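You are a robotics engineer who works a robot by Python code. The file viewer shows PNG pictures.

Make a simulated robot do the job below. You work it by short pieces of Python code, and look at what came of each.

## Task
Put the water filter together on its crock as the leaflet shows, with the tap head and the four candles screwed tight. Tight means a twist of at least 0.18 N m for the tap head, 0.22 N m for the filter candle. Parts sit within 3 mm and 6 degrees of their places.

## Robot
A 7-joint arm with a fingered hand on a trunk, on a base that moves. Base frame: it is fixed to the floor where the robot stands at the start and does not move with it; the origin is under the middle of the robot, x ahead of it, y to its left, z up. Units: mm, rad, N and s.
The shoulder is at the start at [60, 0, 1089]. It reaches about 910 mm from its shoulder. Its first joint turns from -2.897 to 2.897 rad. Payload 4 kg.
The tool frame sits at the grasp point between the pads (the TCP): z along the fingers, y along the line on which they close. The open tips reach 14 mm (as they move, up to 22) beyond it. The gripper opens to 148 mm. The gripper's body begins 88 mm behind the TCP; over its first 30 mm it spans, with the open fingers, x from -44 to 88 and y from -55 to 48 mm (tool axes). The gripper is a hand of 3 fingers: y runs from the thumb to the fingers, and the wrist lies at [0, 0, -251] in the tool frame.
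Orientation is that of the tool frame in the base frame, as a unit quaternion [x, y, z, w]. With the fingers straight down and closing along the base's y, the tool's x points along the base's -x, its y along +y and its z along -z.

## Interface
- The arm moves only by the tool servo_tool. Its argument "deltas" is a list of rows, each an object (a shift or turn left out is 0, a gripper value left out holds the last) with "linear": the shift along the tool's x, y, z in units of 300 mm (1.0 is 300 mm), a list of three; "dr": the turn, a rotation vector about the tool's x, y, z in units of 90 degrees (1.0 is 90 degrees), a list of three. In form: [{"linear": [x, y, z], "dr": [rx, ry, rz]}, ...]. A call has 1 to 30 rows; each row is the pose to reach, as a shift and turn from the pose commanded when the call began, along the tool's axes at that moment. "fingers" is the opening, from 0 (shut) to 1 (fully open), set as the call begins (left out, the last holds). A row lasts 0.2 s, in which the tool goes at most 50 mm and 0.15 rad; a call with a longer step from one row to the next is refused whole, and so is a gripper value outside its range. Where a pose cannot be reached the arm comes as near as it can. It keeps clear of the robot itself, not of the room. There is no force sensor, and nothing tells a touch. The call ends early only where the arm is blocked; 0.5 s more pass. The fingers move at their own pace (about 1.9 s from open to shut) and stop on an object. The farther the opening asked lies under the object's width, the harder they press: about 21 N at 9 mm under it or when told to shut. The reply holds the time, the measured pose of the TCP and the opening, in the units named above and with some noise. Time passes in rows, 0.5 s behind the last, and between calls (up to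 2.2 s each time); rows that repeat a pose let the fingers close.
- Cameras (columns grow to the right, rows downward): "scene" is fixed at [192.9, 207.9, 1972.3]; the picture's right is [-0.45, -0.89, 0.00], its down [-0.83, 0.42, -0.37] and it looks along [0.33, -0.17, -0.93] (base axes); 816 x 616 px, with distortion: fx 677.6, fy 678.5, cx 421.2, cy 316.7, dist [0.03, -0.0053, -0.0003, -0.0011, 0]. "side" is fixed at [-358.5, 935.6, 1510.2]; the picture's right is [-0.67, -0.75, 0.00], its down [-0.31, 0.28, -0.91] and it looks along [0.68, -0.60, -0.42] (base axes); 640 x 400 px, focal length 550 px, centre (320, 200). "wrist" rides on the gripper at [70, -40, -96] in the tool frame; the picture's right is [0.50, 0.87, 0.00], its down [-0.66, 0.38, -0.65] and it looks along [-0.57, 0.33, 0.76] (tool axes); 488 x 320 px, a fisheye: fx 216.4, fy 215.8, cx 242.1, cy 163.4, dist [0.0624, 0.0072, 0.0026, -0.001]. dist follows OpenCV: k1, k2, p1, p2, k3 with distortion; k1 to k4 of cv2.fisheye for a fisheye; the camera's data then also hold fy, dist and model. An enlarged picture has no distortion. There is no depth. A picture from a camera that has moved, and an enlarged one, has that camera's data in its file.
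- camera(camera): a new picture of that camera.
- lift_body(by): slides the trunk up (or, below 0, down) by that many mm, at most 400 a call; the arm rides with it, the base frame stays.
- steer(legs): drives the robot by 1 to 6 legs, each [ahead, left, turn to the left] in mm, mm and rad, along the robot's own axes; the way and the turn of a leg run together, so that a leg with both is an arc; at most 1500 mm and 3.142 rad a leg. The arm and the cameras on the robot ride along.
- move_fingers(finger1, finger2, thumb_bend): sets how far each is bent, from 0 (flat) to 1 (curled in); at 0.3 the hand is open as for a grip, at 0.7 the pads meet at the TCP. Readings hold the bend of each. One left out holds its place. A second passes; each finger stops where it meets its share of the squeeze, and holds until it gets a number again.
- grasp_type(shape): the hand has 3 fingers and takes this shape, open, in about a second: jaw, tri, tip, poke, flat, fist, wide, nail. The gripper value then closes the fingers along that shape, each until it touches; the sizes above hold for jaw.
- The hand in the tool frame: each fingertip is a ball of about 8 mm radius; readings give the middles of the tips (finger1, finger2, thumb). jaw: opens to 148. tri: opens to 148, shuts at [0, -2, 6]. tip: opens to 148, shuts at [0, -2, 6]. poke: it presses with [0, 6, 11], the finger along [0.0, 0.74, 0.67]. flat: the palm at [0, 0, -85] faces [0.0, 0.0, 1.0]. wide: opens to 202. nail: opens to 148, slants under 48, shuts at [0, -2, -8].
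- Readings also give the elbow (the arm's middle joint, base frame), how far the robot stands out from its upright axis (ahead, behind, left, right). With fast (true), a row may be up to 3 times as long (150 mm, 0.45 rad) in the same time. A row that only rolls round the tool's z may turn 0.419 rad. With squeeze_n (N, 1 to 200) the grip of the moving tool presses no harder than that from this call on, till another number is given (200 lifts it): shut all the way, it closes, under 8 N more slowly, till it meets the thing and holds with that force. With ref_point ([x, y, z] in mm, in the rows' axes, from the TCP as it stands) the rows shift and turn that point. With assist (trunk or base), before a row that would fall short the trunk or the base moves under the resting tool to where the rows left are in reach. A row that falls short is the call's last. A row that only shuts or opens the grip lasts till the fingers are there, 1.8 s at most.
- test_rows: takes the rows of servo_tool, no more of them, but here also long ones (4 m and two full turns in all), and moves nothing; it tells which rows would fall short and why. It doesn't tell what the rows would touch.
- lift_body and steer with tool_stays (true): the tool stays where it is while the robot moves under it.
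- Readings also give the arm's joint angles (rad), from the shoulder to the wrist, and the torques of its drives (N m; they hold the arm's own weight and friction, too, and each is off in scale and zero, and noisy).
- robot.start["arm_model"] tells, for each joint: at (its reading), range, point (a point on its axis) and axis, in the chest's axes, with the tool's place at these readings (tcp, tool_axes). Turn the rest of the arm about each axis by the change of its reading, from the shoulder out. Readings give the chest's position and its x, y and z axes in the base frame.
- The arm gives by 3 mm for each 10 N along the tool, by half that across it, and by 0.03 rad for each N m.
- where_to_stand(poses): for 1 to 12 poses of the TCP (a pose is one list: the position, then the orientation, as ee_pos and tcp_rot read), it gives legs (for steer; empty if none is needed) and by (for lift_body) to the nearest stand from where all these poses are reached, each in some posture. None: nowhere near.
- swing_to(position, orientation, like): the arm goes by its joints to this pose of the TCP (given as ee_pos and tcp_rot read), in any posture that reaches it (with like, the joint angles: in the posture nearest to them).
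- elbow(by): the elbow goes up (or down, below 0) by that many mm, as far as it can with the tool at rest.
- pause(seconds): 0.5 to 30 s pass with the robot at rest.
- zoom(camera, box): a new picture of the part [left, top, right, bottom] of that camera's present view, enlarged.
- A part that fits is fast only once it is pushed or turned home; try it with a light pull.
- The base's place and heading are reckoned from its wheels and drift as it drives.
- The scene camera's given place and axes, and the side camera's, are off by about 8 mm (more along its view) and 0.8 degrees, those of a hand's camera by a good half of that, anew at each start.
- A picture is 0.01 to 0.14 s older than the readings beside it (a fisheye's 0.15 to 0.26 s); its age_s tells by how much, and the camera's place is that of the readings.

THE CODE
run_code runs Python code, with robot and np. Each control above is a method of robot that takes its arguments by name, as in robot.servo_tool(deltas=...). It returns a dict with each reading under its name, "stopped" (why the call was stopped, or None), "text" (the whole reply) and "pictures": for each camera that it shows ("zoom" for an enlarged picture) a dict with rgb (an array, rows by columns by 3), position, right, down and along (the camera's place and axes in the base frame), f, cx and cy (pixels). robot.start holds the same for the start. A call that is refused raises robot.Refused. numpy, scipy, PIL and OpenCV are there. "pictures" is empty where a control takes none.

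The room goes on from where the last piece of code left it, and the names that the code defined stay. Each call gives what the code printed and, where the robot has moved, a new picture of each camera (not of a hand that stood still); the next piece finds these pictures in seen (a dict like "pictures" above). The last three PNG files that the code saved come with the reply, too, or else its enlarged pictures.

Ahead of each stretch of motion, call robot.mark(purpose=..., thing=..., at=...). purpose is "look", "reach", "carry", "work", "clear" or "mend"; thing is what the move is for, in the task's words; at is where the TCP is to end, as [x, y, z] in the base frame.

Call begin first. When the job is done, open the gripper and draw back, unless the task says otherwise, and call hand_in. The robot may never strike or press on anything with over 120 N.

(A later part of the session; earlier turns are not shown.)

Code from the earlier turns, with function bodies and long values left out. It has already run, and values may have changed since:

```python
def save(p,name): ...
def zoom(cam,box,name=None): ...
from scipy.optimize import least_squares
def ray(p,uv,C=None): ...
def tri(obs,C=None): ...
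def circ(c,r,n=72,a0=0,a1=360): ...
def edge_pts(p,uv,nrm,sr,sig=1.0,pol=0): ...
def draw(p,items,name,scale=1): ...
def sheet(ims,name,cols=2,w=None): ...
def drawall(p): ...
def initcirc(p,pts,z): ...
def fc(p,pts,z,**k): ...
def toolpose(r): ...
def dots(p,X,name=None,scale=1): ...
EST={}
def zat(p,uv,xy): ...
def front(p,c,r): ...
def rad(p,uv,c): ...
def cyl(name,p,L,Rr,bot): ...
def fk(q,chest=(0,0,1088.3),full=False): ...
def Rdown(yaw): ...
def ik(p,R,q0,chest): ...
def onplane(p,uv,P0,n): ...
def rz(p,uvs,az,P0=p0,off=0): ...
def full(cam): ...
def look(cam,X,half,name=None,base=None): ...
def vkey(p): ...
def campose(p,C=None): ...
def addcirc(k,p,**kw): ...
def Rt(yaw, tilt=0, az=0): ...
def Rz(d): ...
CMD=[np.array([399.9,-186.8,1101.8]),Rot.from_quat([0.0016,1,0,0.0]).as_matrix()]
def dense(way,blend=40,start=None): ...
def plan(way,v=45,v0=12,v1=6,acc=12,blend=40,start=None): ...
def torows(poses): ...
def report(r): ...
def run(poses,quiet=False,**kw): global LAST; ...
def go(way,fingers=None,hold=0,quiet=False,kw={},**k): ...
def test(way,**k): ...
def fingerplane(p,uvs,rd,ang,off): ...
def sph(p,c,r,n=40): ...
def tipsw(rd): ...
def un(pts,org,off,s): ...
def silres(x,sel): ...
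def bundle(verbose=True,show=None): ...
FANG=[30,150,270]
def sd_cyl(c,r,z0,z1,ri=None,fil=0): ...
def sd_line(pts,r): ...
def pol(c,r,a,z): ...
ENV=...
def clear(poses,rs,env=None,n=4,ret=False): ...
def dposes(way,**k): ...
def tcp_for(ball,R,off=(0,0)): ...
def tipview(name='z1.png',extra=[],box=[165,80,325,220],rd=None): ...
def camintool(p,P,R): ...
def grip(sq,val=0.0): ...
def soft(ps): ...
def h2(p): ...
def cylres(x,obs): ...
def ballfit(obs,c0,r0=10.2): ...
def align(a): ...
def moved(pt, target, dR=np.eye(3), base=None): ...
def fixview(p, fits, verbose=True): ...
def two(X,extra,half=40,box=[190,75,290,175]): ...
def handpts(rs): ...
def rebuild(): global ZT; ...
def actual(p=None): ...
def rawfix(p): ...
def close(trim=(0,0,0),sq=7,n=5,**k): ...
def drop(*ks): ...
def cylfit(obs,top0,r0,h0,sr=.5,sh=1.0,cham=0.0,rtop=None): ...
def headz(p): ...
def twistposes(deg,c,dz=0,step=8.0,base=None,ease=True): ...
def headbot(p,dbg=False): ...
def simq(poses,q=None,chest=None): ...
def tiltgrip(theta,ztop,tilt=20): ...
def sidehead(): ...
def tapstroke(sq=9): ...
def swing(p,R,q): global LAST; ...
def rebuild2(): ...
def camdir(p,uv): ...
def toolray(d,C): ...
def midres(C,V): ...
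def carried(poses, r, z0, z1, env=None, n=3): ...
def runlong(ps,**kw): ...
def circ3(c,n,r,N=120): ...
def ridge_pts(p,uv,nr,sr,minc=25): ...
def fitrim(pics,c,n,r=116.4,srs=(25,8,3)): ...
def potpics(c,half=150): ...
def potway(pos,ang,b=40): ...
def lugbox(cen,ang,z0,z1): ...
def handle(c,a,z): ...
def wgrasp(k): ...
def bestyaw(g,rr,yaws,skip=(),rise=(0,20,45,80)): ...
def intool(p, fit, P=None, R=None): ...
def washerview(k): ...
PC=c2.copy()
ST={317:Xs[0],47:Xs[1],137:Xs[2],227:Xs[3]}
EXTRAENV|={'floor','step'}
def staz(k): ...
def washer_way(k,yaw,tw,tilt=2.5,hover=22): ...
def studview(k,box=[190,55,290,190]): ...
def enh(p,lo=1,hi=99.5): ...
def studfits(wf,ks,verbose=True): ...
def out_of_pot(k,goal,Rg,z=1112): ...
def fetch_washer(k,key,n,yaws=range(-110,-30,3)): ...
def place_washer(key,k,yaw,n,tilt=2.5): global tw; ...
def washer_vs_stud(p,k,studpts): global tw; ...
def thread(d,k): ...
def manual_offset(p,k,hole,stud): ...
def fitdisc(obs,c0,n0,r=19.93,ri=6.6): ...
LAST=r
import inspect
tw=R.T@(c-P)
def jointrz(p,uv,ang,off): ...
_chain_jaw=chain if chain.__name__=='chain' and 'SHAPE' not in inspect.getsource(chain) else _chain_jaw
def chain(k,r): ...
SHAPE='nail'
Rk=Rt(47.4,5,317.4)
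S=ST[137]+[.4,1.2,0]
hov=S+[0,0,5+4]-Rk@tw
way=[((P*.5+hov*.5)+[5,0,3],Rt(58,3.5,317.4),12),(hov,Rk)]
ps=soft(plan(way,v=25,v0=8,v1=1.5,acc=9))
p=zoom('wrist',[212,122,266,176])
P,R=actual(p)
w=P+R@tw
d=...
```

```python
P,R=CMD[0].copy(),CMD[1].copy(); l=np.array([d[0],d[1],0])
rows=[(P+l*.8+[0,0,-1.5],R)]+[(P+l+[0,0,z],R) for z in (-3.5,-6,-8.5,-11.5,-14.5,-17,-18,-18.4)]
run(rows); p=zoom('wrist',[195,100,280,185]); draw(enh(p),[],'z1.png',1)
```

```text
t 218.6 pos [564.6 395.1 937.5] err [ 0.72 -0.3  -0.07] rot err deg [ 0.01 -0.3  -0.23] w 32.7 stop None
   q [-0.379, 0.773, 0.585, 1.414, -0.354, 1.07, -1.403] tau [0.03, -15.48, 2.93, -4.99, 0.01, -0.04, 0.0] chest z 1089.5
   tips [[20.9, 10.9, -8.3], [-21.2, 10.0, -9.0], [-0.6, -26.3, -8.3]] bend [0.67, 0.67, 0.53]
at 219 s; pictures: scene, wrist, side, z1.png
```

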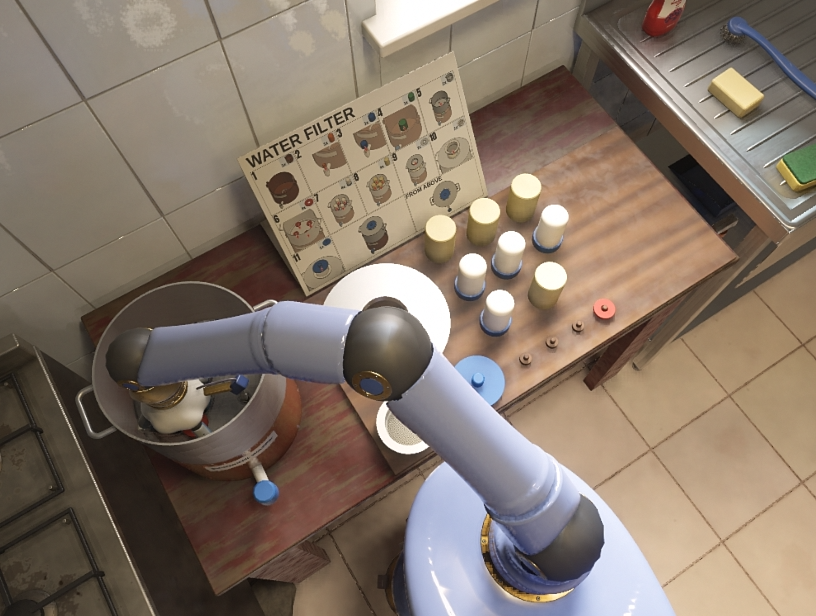

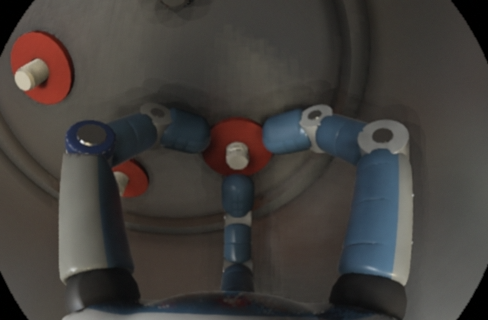

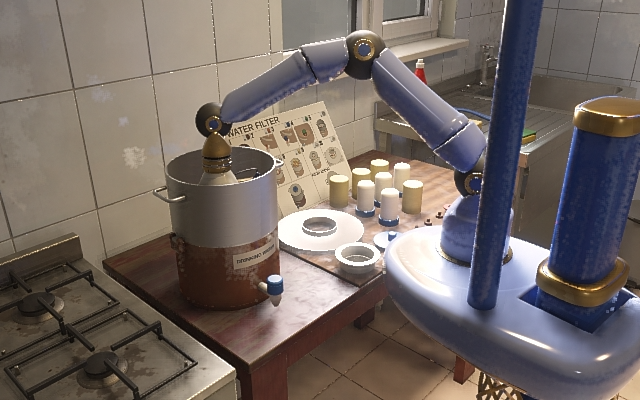

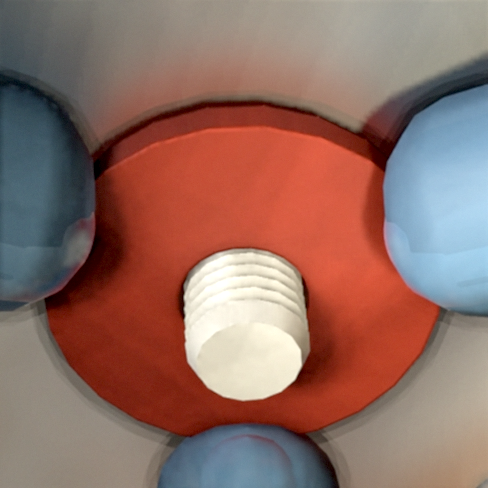

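```python
twn=np.array([-.5,-.5,2.0])
for shp,rr,t_ in (('nail',27,twn),('jaw',29,np.array([0,0,10.3]))):
    SHAPE=shp
    for yaw in (-110,-106,-102.7,-98,10,17.3,24):
        for tilt in (3,5,6.5):
            Rk=Rt(yaw,tilt,47.3); g=ST[227]+[0,0,-10.5]-Rk@t_
            o=clear([(g+[0,0,z],Rk) for z in (0,20,60,100)],rr,ret=True)
            print(shp,yaw,tilt,[x for x in o if x[1]!='floor'][:2])
SHAPE='nail'
```

```text
nail -110 3 [(-1.5, 'pot2', 'f1p', 0), (1.7, 'hb', 'f1p', 2)]
nail -110 5 [(-0.1, 'pot2', 'f1p', 0), (2.6, 'hb', 'f1p', 2)]
nail -110 6.5 [(0.9, 'pot2', 'f1p', 0), (3.4, 'hb', 'f1p', 2)]
nail -106 3 [(-1.2, 'pot2', 'box', 0), (3.6, 'hb', 'f1p', 2)]
nail -106 5 [(1.8, 'pot2', 'f1p', 0), (4.7, 'hb', 'f1p', 2)]
nail -106 6.5 [(2.8, 'pot2', 'f1p', 0), (5.7, 'hb', 'f1p', 2)]
nail -102.7 3 [(-1.5, 'pot2', 'box', 0), (5.9, 'hb', 'f1p', 2)]
nail -102.7 5 [(1.5, 'pot2', 'box', 0), (7.2, 'hb', 'f1p', 2)]
nail -102.7 6.5 [(3.9, 'pot2', 'box', 0), (8.2, 'hb', 'f1p', 2)]
nail -98 3 [(-1.4, 'pot2', 'box', 0), (6.0, 'step', 'f2d', 0)]
nail -98 5 [(0.9, 'pot2', 'box', 0), (7.0, 'step', 'f2d', 0)]
nail -98 6.5 [(2.1, 'pot2', 'f2p', 0), (7.7, 'step', 'f2d', 0)]
nail 10 3 [(-17.8, 'pot2', 'cam', 0), (1.7, 'hb', 'f2p', 2)]
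nail 10 5 [(-13.7, 'pot2', 'cam', 0), (2.6, 'hb', 'f2p', 2)]
nail 10 6.5 [(-10.6, 'pot2', 'cam', 0), (3.3, 'hb', 'f2p', 2)]
nail 17.3 3 [(-18.1, 'pot2', 'cam', 0), (5.4, 'hb', 'f2p', 2)]
nail 17.3 5 [(-13.9, 'pot2', 'cam', 0), (6.5, 'hb', 'f2p', 2)]
nail 17.3 6.5 [(-10.8, 'pot2', 'cam', 0), (7.5, 'hb', 'f2p', 2)]
nail 24 3 [(-17.9, 'pot2', 'cam', 0), (4.7, 'step', 'f0d', 0)]
nail 24 5 [(-13.8, 'pot2', 'cam', 0), (5.8, 'step', 'f0d', 0)]
nail 24 6.5 [(-10.6, 'pot2', 'cam', 0), (6.6, 'step', 'f0d', 0)]
jaw -110 3 [(-0.6, 'pot2', 'box', 0), (8.0, 'step', 'f1d', 0)]
jaw -110 5 [(2.8, 'pot2', 'box', 0), (8.8, 'step', 'f1d', 0)]
jaw -110 6.5 [(5.3, 'pot2', 'box', 0), (9.4, 'step', 'f1d', 0)]
jaw -106 3 [(-1.4, 'pot2', 'box', 0), (9.3, 'step', 'f1d', 0)]
jaw -106 5 [(2.0, 'pot2', 'box', 0), (10.0, 'step', 'f1d', 0)]
jaw -106 6.5 [(4.6, 'pot2', 'box', 0), (10.6, 'step', 'f1d', 0)]
jaw -102.7 3 [(-1.5, 'pot2', 'box', 0), (10.5, 'step', 'f1d', 0)]
jaw -102.7 5 [(1.5, 'pot2', 'box', 0), (11.1, 'step', 'f1d', 0)]
jaw -102.7 6.5 [(4.1, 'pot2', 'box', 0), (11.6, 'step', 'f1d', 0)]
jaw -98 3 [(-1.6, 'pot2', 'box', 0), (11.9, 'step', 'f2d', 0)]
jaw -98 5 [(0.9, 'pot2', 'box', 0), (12.4, 'step', 'f2d', 0)]
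jaw -98 6.5 [(3.5, 'pot2', 'box', 0), (12.7, 'step', 'f2d', 0)]
jaw 10 3 [(-17.3, 'pot2', 'cam', 0), (7.5, 'hb', 'f2p', 2)]
jaw 10 5 [(-12.9, 'pot2', 'cam', 0), (9.1, 'hb', 'f2p', 2)]
jaw 10 6.5 [(-10.0, 'pot2', 'cam', 0), (10.3, 'hb', 'f2p', 2)]
jaw 17.3 3 [(-17.5, 'pot2', 'cam', 0), (10.2, 'hb', 'f2p', 2)]
jaw 17.3 5 [(-13.0, 'pot2', 'cam', 0), (11.0, 'step', 'f0d', 0)]
jaw 17.3 6.5 [(-9.7, 'pot2', 'cam', 0), (11.5, 'step', 'f0d', 0)]
jaw 24 3 [(-17.2, 'pot2', 'cam', 0), (8.1, 'step', 'f0d', 0)]
jaw 24 5 [(-12.8, 'pot2', 'cam', 0), (8.8, 'step', 'f0d', 0)]
jaw 24 6.5 [(-9.9, 'pot2', 'cam', 0), (9.4, 'step', 'f0d', 0)]
at 219 s; pictures: none, as the robot has not moved
```

```python
gw=np.array([EST['w4'][0],EST['w4'][1],EST['w4'][2]+2.3]); y=bestyaw(gw,29,range(-100,-40,4),skip=('tray','w4'))
y=-80
way=out_of_pot(137,gw,Rdown(y),z=1100)
o=clear(dposes(way),29,ret=True); print(o[:6])
ps=soft(plan(way,v=48,v0=8,v1=1.5,acc=12)); print(len(ps)); Q=simq(ps)
```

```text
[(16.7, -88, 'sl4', 'f0p'), (15.7, -84, 'pin3', 'f0d'), (14.7, -92, 'sl4', 'f0p')]
[(-0.0, 'floor', 'f2d', 0), (0.7, 'pot2', 'f0p', 0), (3.3, 'w4', 'f2d', 60), (6.4, 'step', 'f0d', 0), (7.5, 'tray', 'f0d', 60), (10.7, 'ha', 'f1p', 3)]
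28
q min [-0.37 -0.04 -0.16  1.12 -0.35  0.55 -1.47] 
q max [ 0.76  0.77  0.63  2.17  0.16  1.49 -1.06  0.  ] 
max step [0.07 0.12 0.07 0.15 0.05 0.12 0.09]
at 219 s; pictures: none, as the robot has not moved
```

```python
y=-86
way=out_of_pot(137,gw,Rdown(y),z=1100)
print(clear(dposes(way),29,ret=True)[:6])
ps=soft(plan(way,v=48,v0=8,v1=1.5,acc=12))
robot.mark(purpose='clear',thing='red washer 3',at=(CMD[0]+[0,0,150]).round().tolist())
grip(5,42/148)
robot.mark(purpose='reach',thing='red washer 4',at=gw.round().tolist())
run(ps)
zs_=look('scene',PC-[0,0,130],110,'z2.png')
t_=washerview('w4')
```

```text
[(-0.0, 'floor', 'f2d', 0), (0.7, 'pot2', 'f0p', 0), (3.3, 'w4', 'f1d', 60), (6.4, 'step', 'f0d', 0), (7.5, 'tray', 'f0d', 60), (10.6, 'ha', 'f1p', 3)]
t 219.7 pos [564.6 395.1 937.5] err [ 0.72 -0.3  -0.07] rot err deg [ 0.01 -0.3  -0.23] w 41.0 stop None
   q [-0.379, 0.773, 0.585, 1.414, -0.354, 1.07, -1.403] tau [0.17, -15.59, 3.01, -5.23, 0.04, 0.03, 0.02] chest z 1089.5
   tips [[24.2, 14.7, -7.9], [-25.3, 14.0, -9.5], [0.7, -28.7, -7.6]] bend [0.63, 0.63, 0.51]
t 225.5 pos [ 479.8 -333.1  799.5] err [ 1.17 -0.39  0.45] rot err deg [ 0.09 -0.24  0.13] w 40.8 stop None
   q [0.782, 0.763, -0.099, 1.834, 0.14, 0.55, -1.051] tau [0.42, -14.32, -0.18, -3.71, -0.01, -0.02, -0.04] chest z 1089.3
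   tips [[24.2, 14.7, -7.9], [-25.3, 14.0, -9.5], [0.7, -28.7, -7.6]] bend [0.63, 0.63, 0.51]
washer in tool [-0.03 -0.57  2.4 ] frac 1.0
at 226 s; pictures: scene, wrist, side, z2.png, z1.png
```

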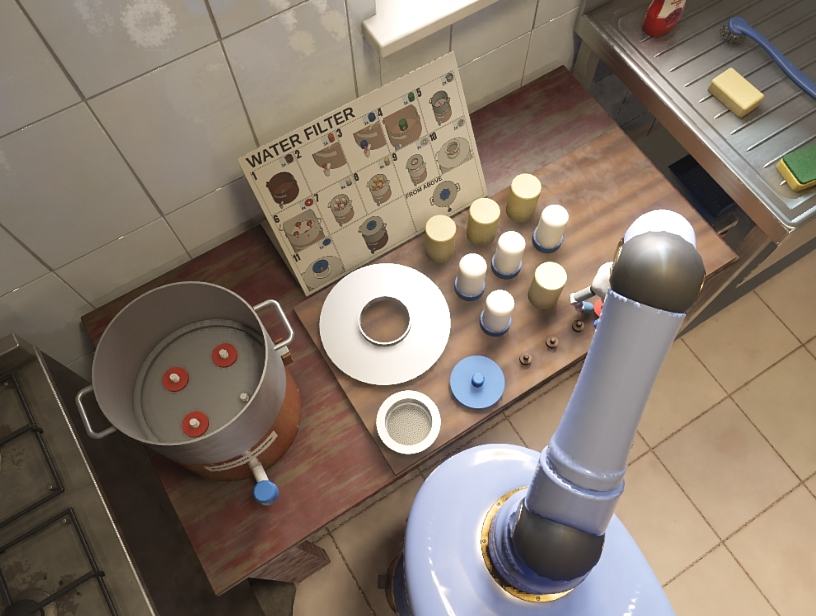

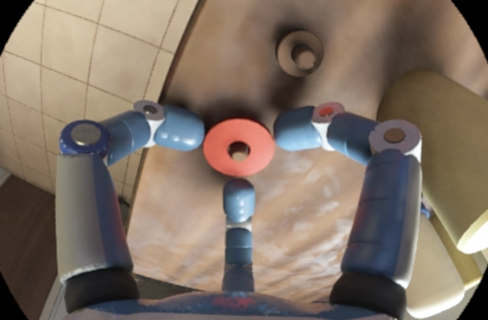

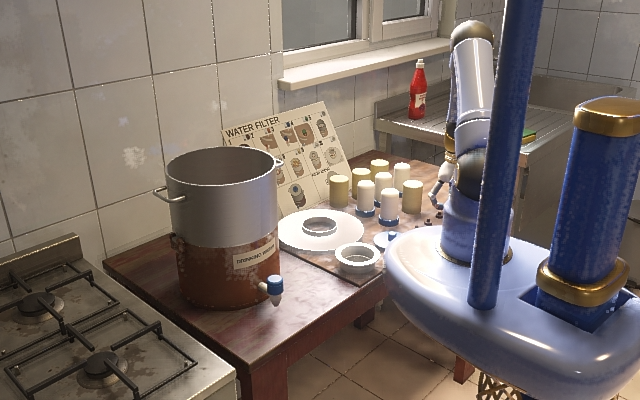

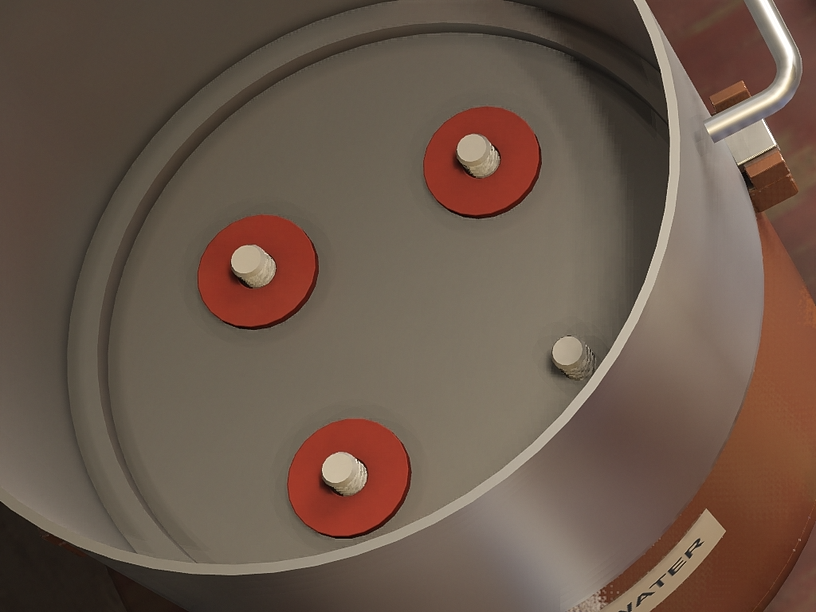

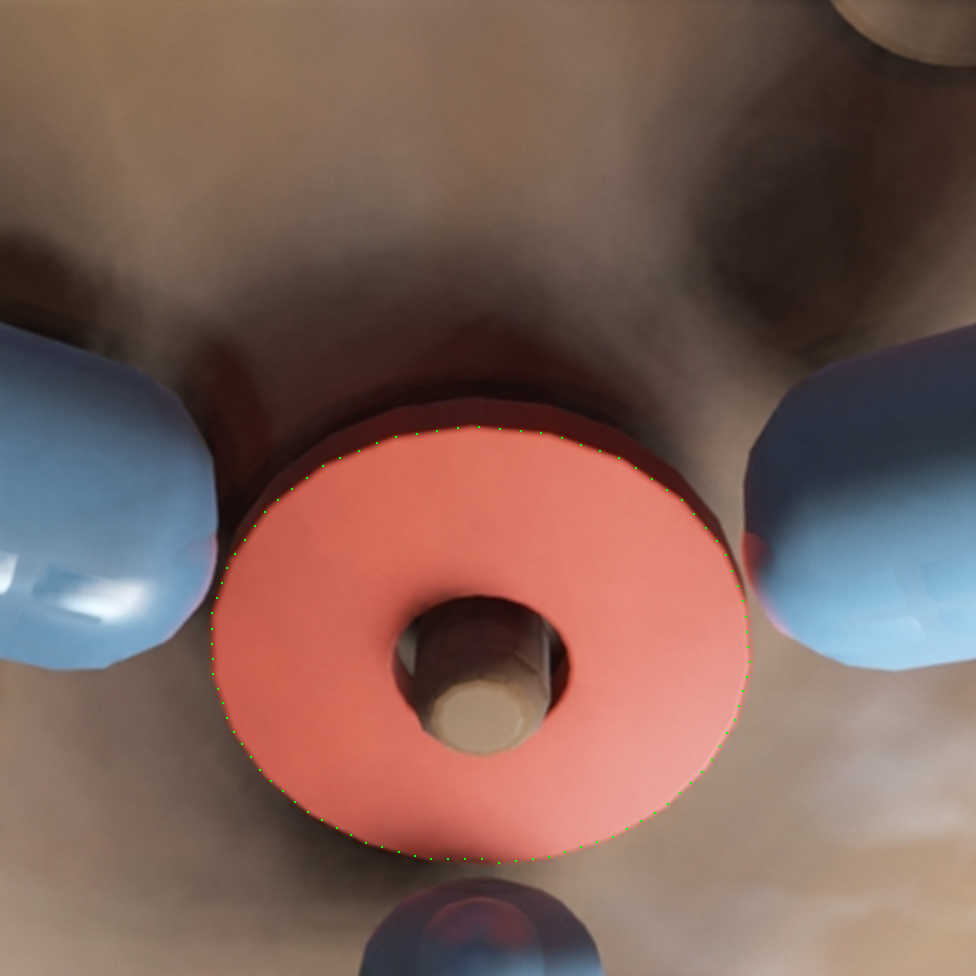

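```python
close(CMD[1]@np.array([.6,0,0])+[0,0,-.6],5,4)
tw=washerview('w4'); print(LAST['width'])
```

```text
t 227.1 pos [ 479.3 -331.3  799.8] err [0.71 0.82 1.35] rot err deg [ 0.01 -0.16  0.13] w 33.2 stop None
   q [0.78, 0.763, -0.099, 1.838, 0.14, 0.546, -1.049] tau [0.16, -14.03, -0.6, -3.33, -0.08, 0.09, 0.01] chest z 1089.3
   tips [[21.1, 10.7, -8.5], [-20.3, 12.2, -8.5], [-0.3, -25.2, -7.8]] bend [0.66, 0.66, 0.54]
washer in tool [-0.96  0.12  1.91] frac 1.0
33.2
at 227 s; pictures: scene, wrist, side, z1.png
```

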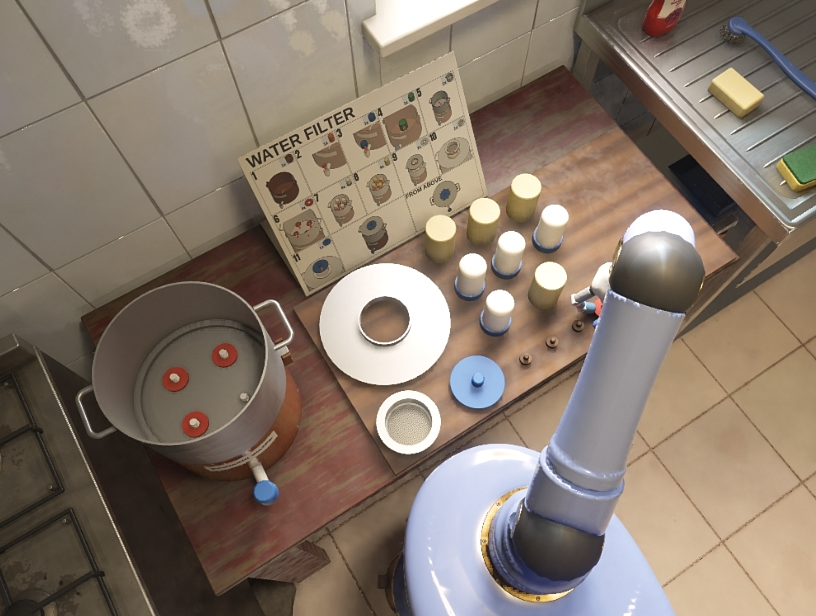

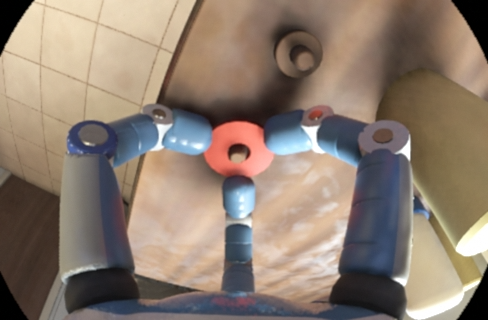

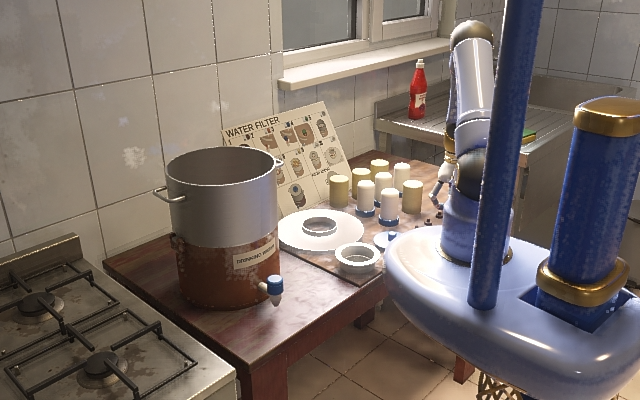

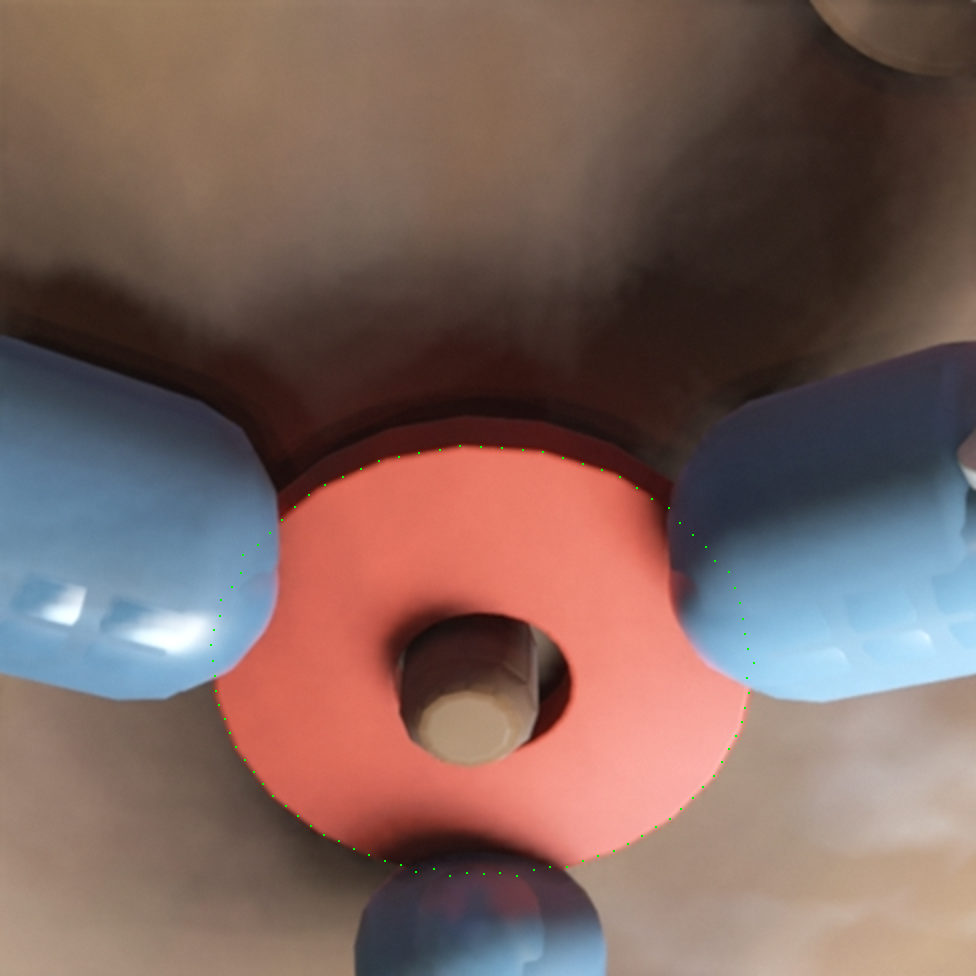

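```python
drop('w4'); ENV['pin4']=sd_cyl(EST['w4'],5,780,803); EXTRAENV.add('pin4')
way=washer_way(227,-102.7,tw,tilt=6,hover=5)
sh=CMD[1]@np.array([-.5,-.87,0])*.7
way=[(CMD[0]+sh+[0,0,4],CMD[1],2),(way[0][0]+sh,way[0][1],way[0][2])]+way[1:]
o=clear(dposes(way)[2:],25,ret=True); print(o[:5])
ps=soft(plan(way,v=48,v0=5,v1=1.5,acc=11)); print(len(ps)); Q=simq(ps); assert Q[:,7].max()<1 and [x for x in o if x[1] not in ('tray','floor')][0][0]>2
robot.mark(purpose='carry',thing='red washer 4',at=(ST[227]+[0,0,10]).round().tolist())
run(ps)
p=zoom('wrist',[212,122,266,176]); P,R=actual(p); w=P+R@tw
draw(enh(p),[circ(ST[227],5,24),(circ3(w,-R[:,2],6.55,40),(0,255,255))],'z1.png',2); print('washer - stud',w-ST[227])
```

```text
[(3.0, 'pot2', 'box', 58), (14.0, 'hb', 'f1p', 55), (16.7, 'st227', 'f0d', 58), (18.4, 'floor', 'f0d', 58), (19.5, 'sl4', 'f0p', 0)]
27
q min [-0.42 -0.06 -0.15  1.15 -0.27  0.57 -1.04] 
q max [0.78 0.74 0.46 2.06 0.14 1.55 1.08 0.  ] 
max step [0.12 0.16 0.07 0.22 0.06 0.13 0.15]
t 233.0 pos [566.7 313.6 956.7] err [-1.86 -0.04  0.58] rot err deg [-0.04  0.    0.09] w 12.3 stop None
   q [-0.386, 0.637, 0.415, 1.524, -0.279, 1.145, 1.089] tau [0.17, -14.9, 1.93, -5.19, 0.03, 0.13, -0.01] chest z 1089.2
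   tips [[10.3, 5.5, -8.2], [-11.7, 7.0, -8.0], [-0.9, -15.6, -8.8]] bend [0.72, 0.72, 0.6]
washer - stud [-1.36  0.22  8.64]
at 233 s; pictures: scene, wrist, side, z1.png
```

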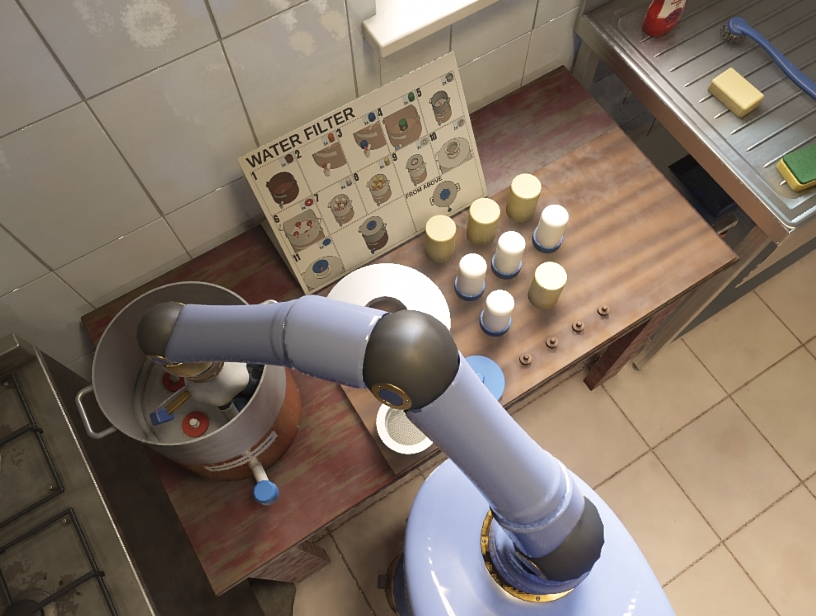

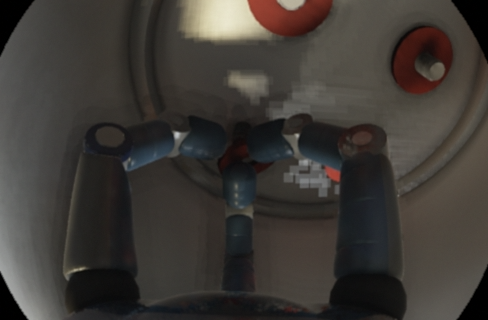

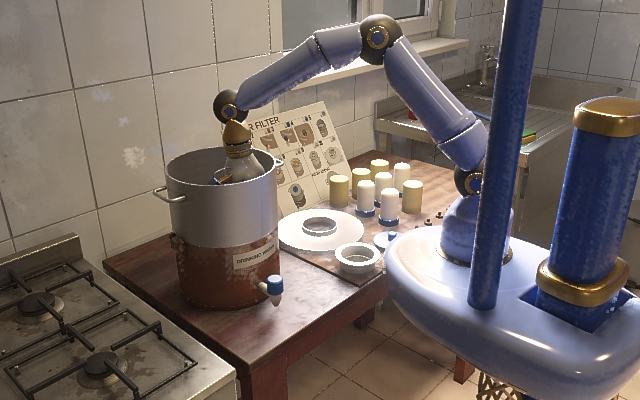

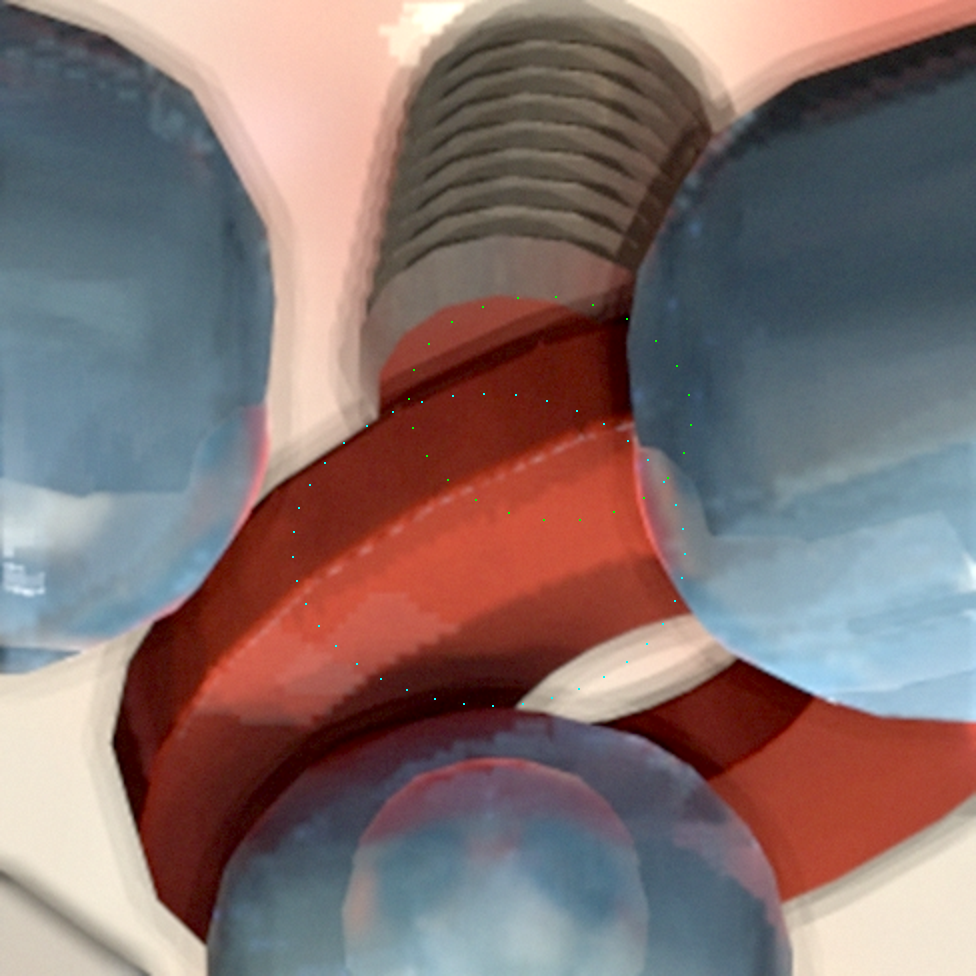

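```python
p=zoom('wrist',[190,105,290,205]); draw(enh(p),[],'z1.png',2)
pf=zoom('wrist',[140,60,380,300]); draw(enh(pf),[],'z2.png',2)
zs_=look('scene',CMD[0],70,'z3.png')
```

```text
at 233 s; pictures: z1.png, z2.png, z3.png
```

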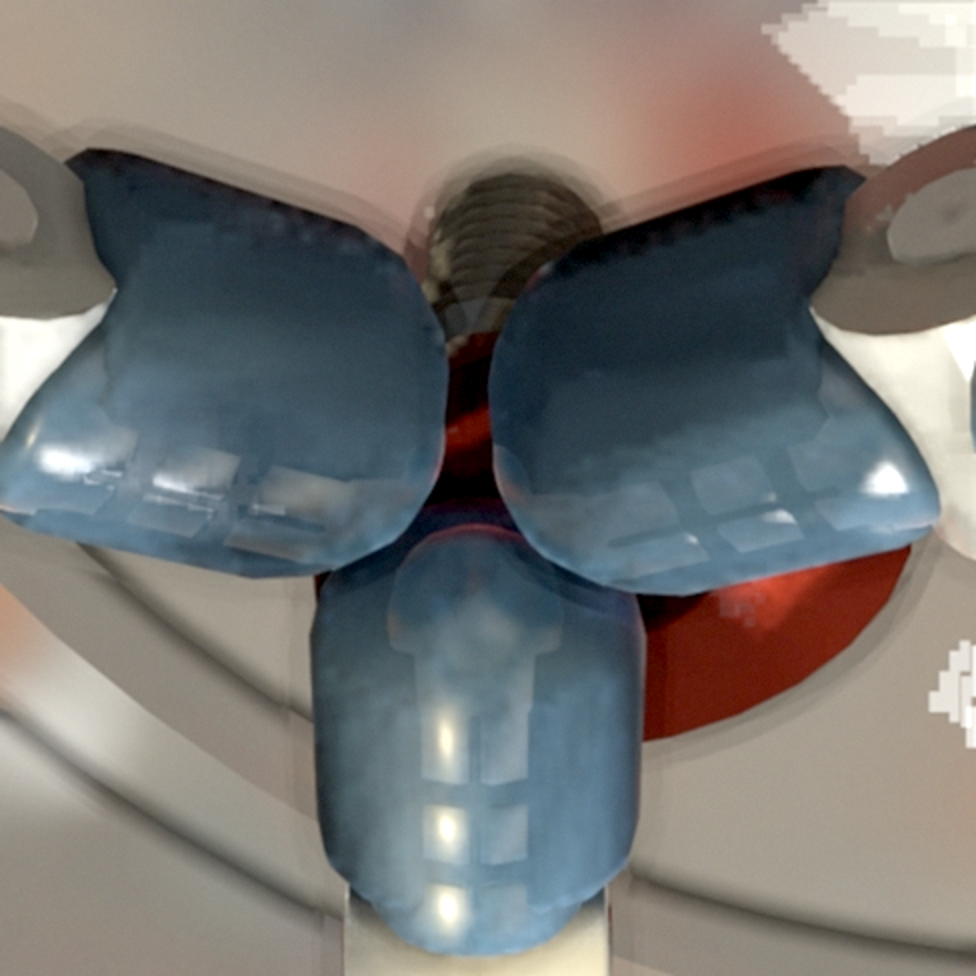

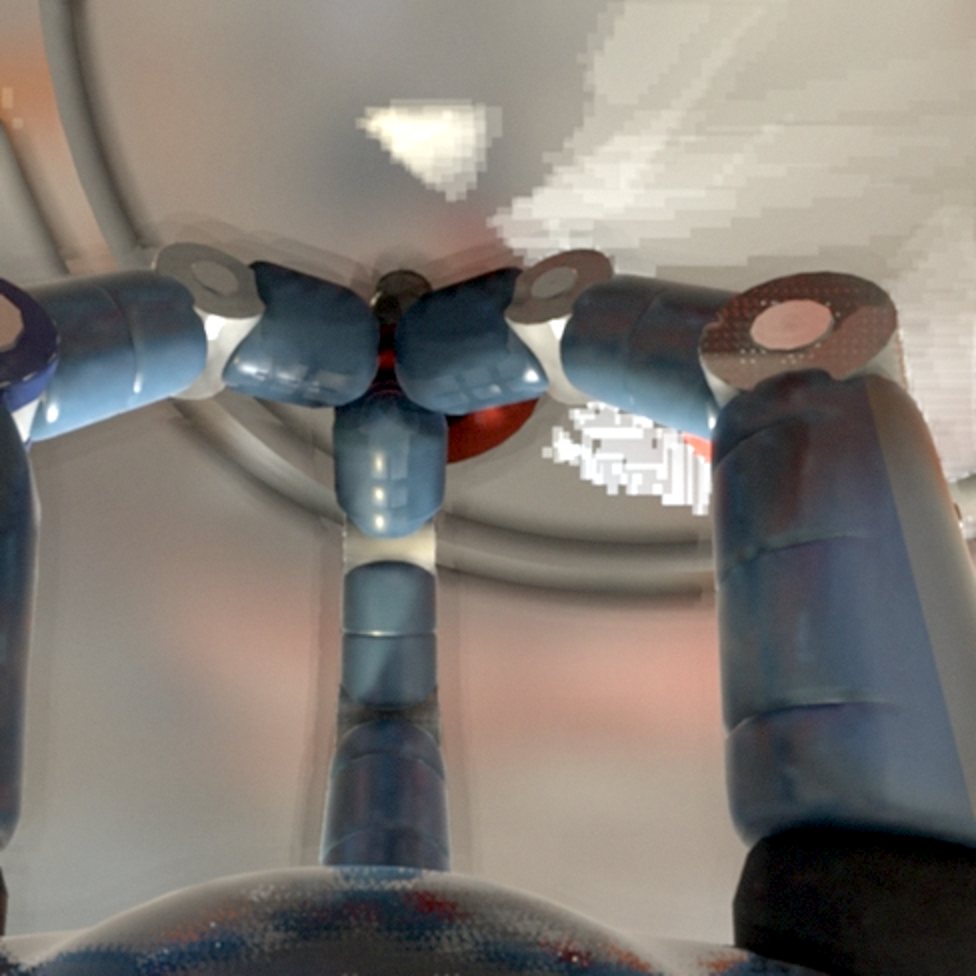

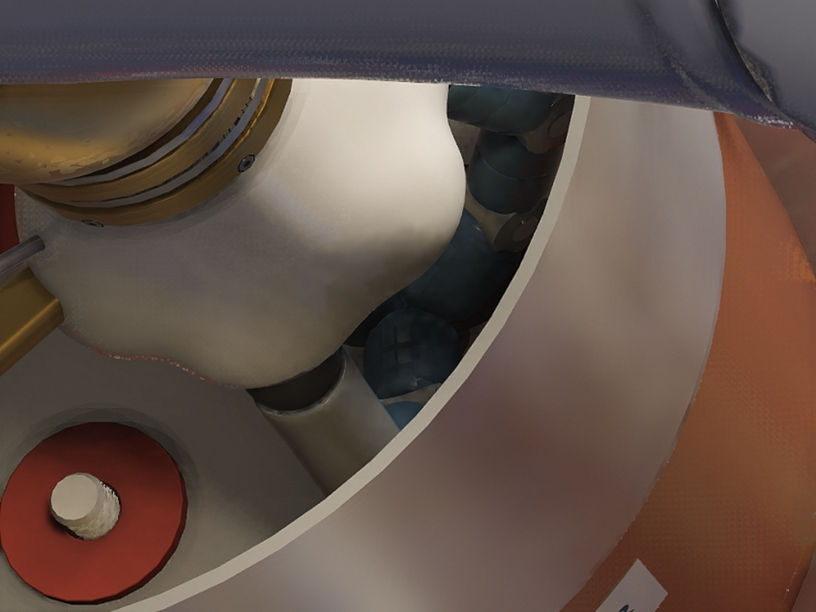

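```python
p=zoom('wrist',[205,120,290,205]); draw(enh(p),[],'z1.png',2)
r=robot.camera(camera='wrist'); print(r['text'])
save(r['pictures']['wrist'],'z2.png')
```

```text
taken
at 233 s; pictures: z1.png, z2.png
```

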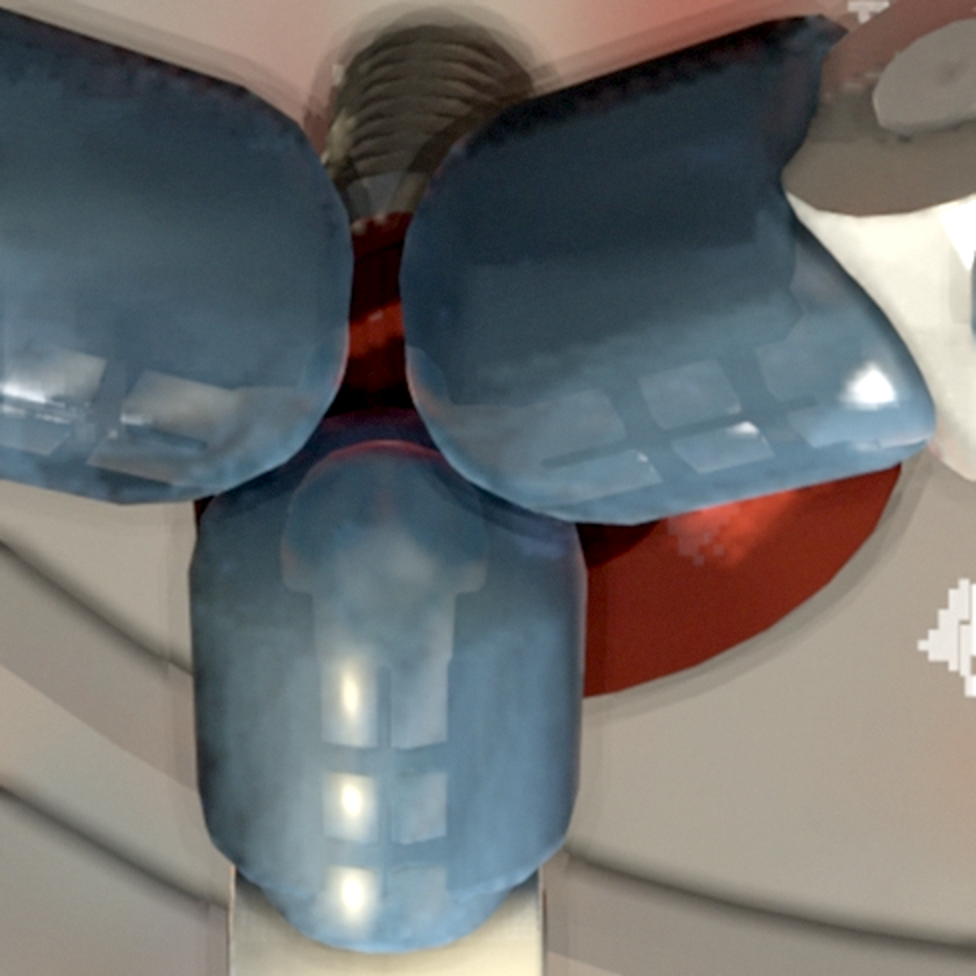

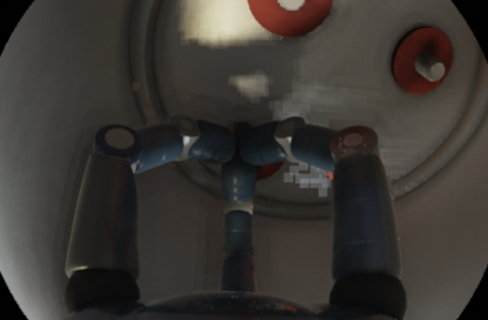

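```python
pa=zoom('wrist',[212,122,266,176]); pb=zoom('wrist',[205,120,290,205])
P,R=actual(pb); print(P)
def fitw(obs,c0,n0=(0,0,1)):
    def f(x):
        n=np.array([x[3],x[4],1.]); n/=np.linalg.norm(n); Rs=[]
        for p,uv,rr,dz in obs:
            c=x[:3]-n*dz; o,d=ray(p,h2(uv)); X=o+d*(((c-o)@n)/(d@n))[:,None]; Rs.append(np.linalg.norm(X-c,axis=1)-rr)
        return np.concatenate(Rs)
    s=least_squares(f,[*c0,n0[0]/n0[2],n0[1]/n0[2]]); n=np.array([s.x[3],s.x[4],1.]); n/=np.linalg.norm(n)
    print('centre',s.x[:3],'normal',n,'tilt',np.degrees(np.arccos(n[2])).round(1),'rms',np.sqrt(np.mean(s.fun**2)).round(2),'in tool',R.T@(s.x[:3]-P),'from stud',s.x[:3]-ST[227]); return s.x[:3],n
ca,na=fitw([(pa,[(632,424),(560,447),(450,497),(350,562),(280,620),(200,700),(165,770),(142,830),(976,800),(880,860),(785,902)],19.93,0),
 (pa,[(628,318),(560,332),(470,368),(380,415),(270,490),(150,625),(118,700),(113,745)],19.93,4),
 (pa,[(695,612),(620,635),(560,670),(520,705),(712,778),(770,745),(812,700)],6.6,0)],P+[0,-8,-5])
cb,nb=fitw([(pb,[(585,697),(660,686),(730,655),(790,620),(835,575),(880,520),(900,468),(350,322),(400,302)],19.93,0),(pb,[(355,232),(410,212),(196,505)],19.93,4),(pb,[(600,566),(650,535)],6.6,0)],ca,na)
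draw(enh(pb),[circ3(cb,nb,19.93,80),(circ3(cb-4*nb,nb,19.93,80),(255,255,0)),circ3(cb,nb,6.6,30),(circ(ST[227],5,24),(0,255,255))],'z1.png',2)
pc=zoom('wrist',[220,118,256,154]); draw(enh(pc),[(circ(ST[227],5,24),(0,255,255))],'z2.png',2)
```

```text
[567.31 314.08 955.45]
centre [576.42 302.31 946.9 ] normal [ 0.46 -0.15  0.88] tilt 28.8 rms 0.2 in tool [-8.66 11.92  8.79] from stud [  8.08 -10.23   1.6 ]
centre [579.01 303.9  948.92] normal [ 0.27 -0.04  0.96] tilt 16.0 rms 0.49 in tool [-6.74 13.99  6.48] from stud [10.68 -8.63  3.62]
at 233 s; pictures: z1.png, z2.png
```

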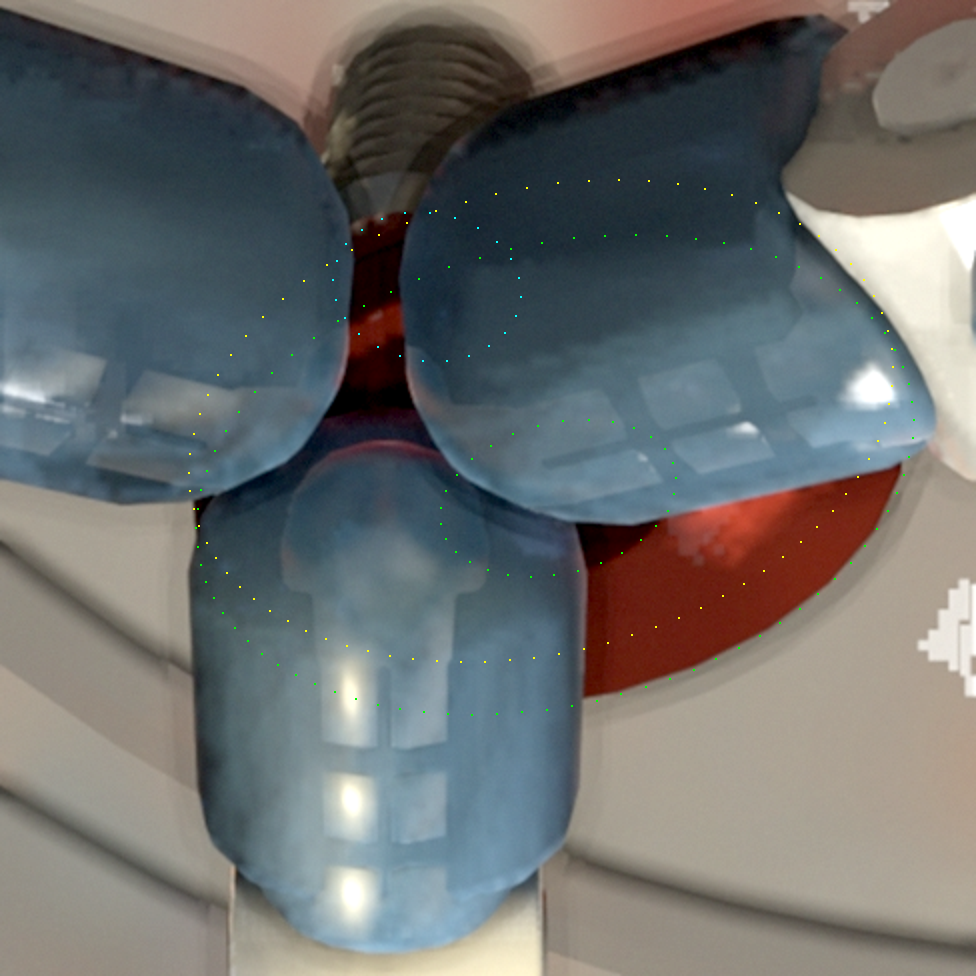

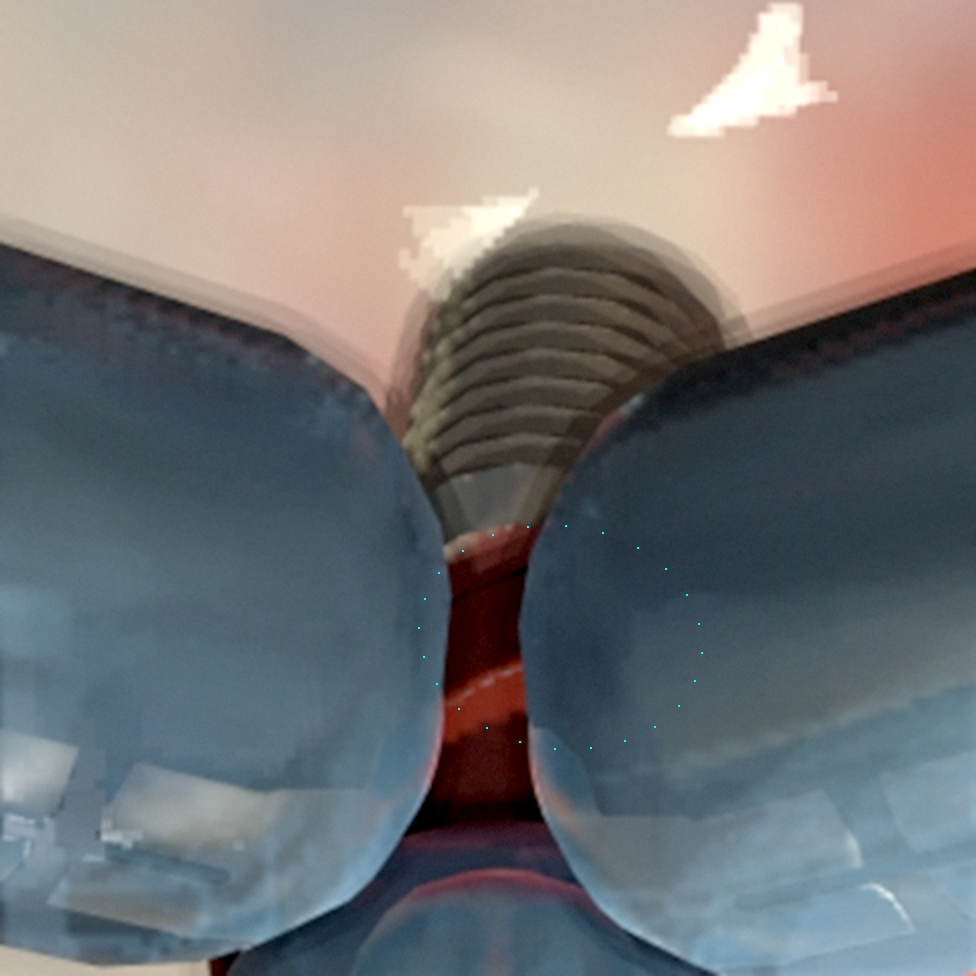

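```python
P,R=CMD[0].copy(),CMD[1].copy()
robot.mark(purpose='mend',thing='red washer 4',at=(P+[4,4,32]).round().tolist())
run([(P+np.array([4,4,32])*f,R) for f in (.08,.3,.6,.88,.99,1)])
p=zoom('wrist',[200,70,300,170]); draw(enh(p),[(circ(ST[227],5,24),(0,255,255))],'z1.png',2)
```

```text
t 234.7 pos [571.  318.2 989.2] err [-1.56  0.56  1.08] rot err deg [ 0.02 -0.09 -0.07] w 0.1 stop None
   q [-0.391, 0.614, 0.421, 1.454, -0.262, 1.234, 1.075] tau [-0.16, -14.03, 1.82, -5.76, -0.05, 0.12, 0.01] chest z 1089.2
   tips [[5.9, 3.2, -7.1], [-7.1, 4.3, -7.3], [-0.2, -7.2, -6.4]] bend [0.74, 0.74, 0.64]
at 235 s; pictures: scene, wrist, side, z1.png
```

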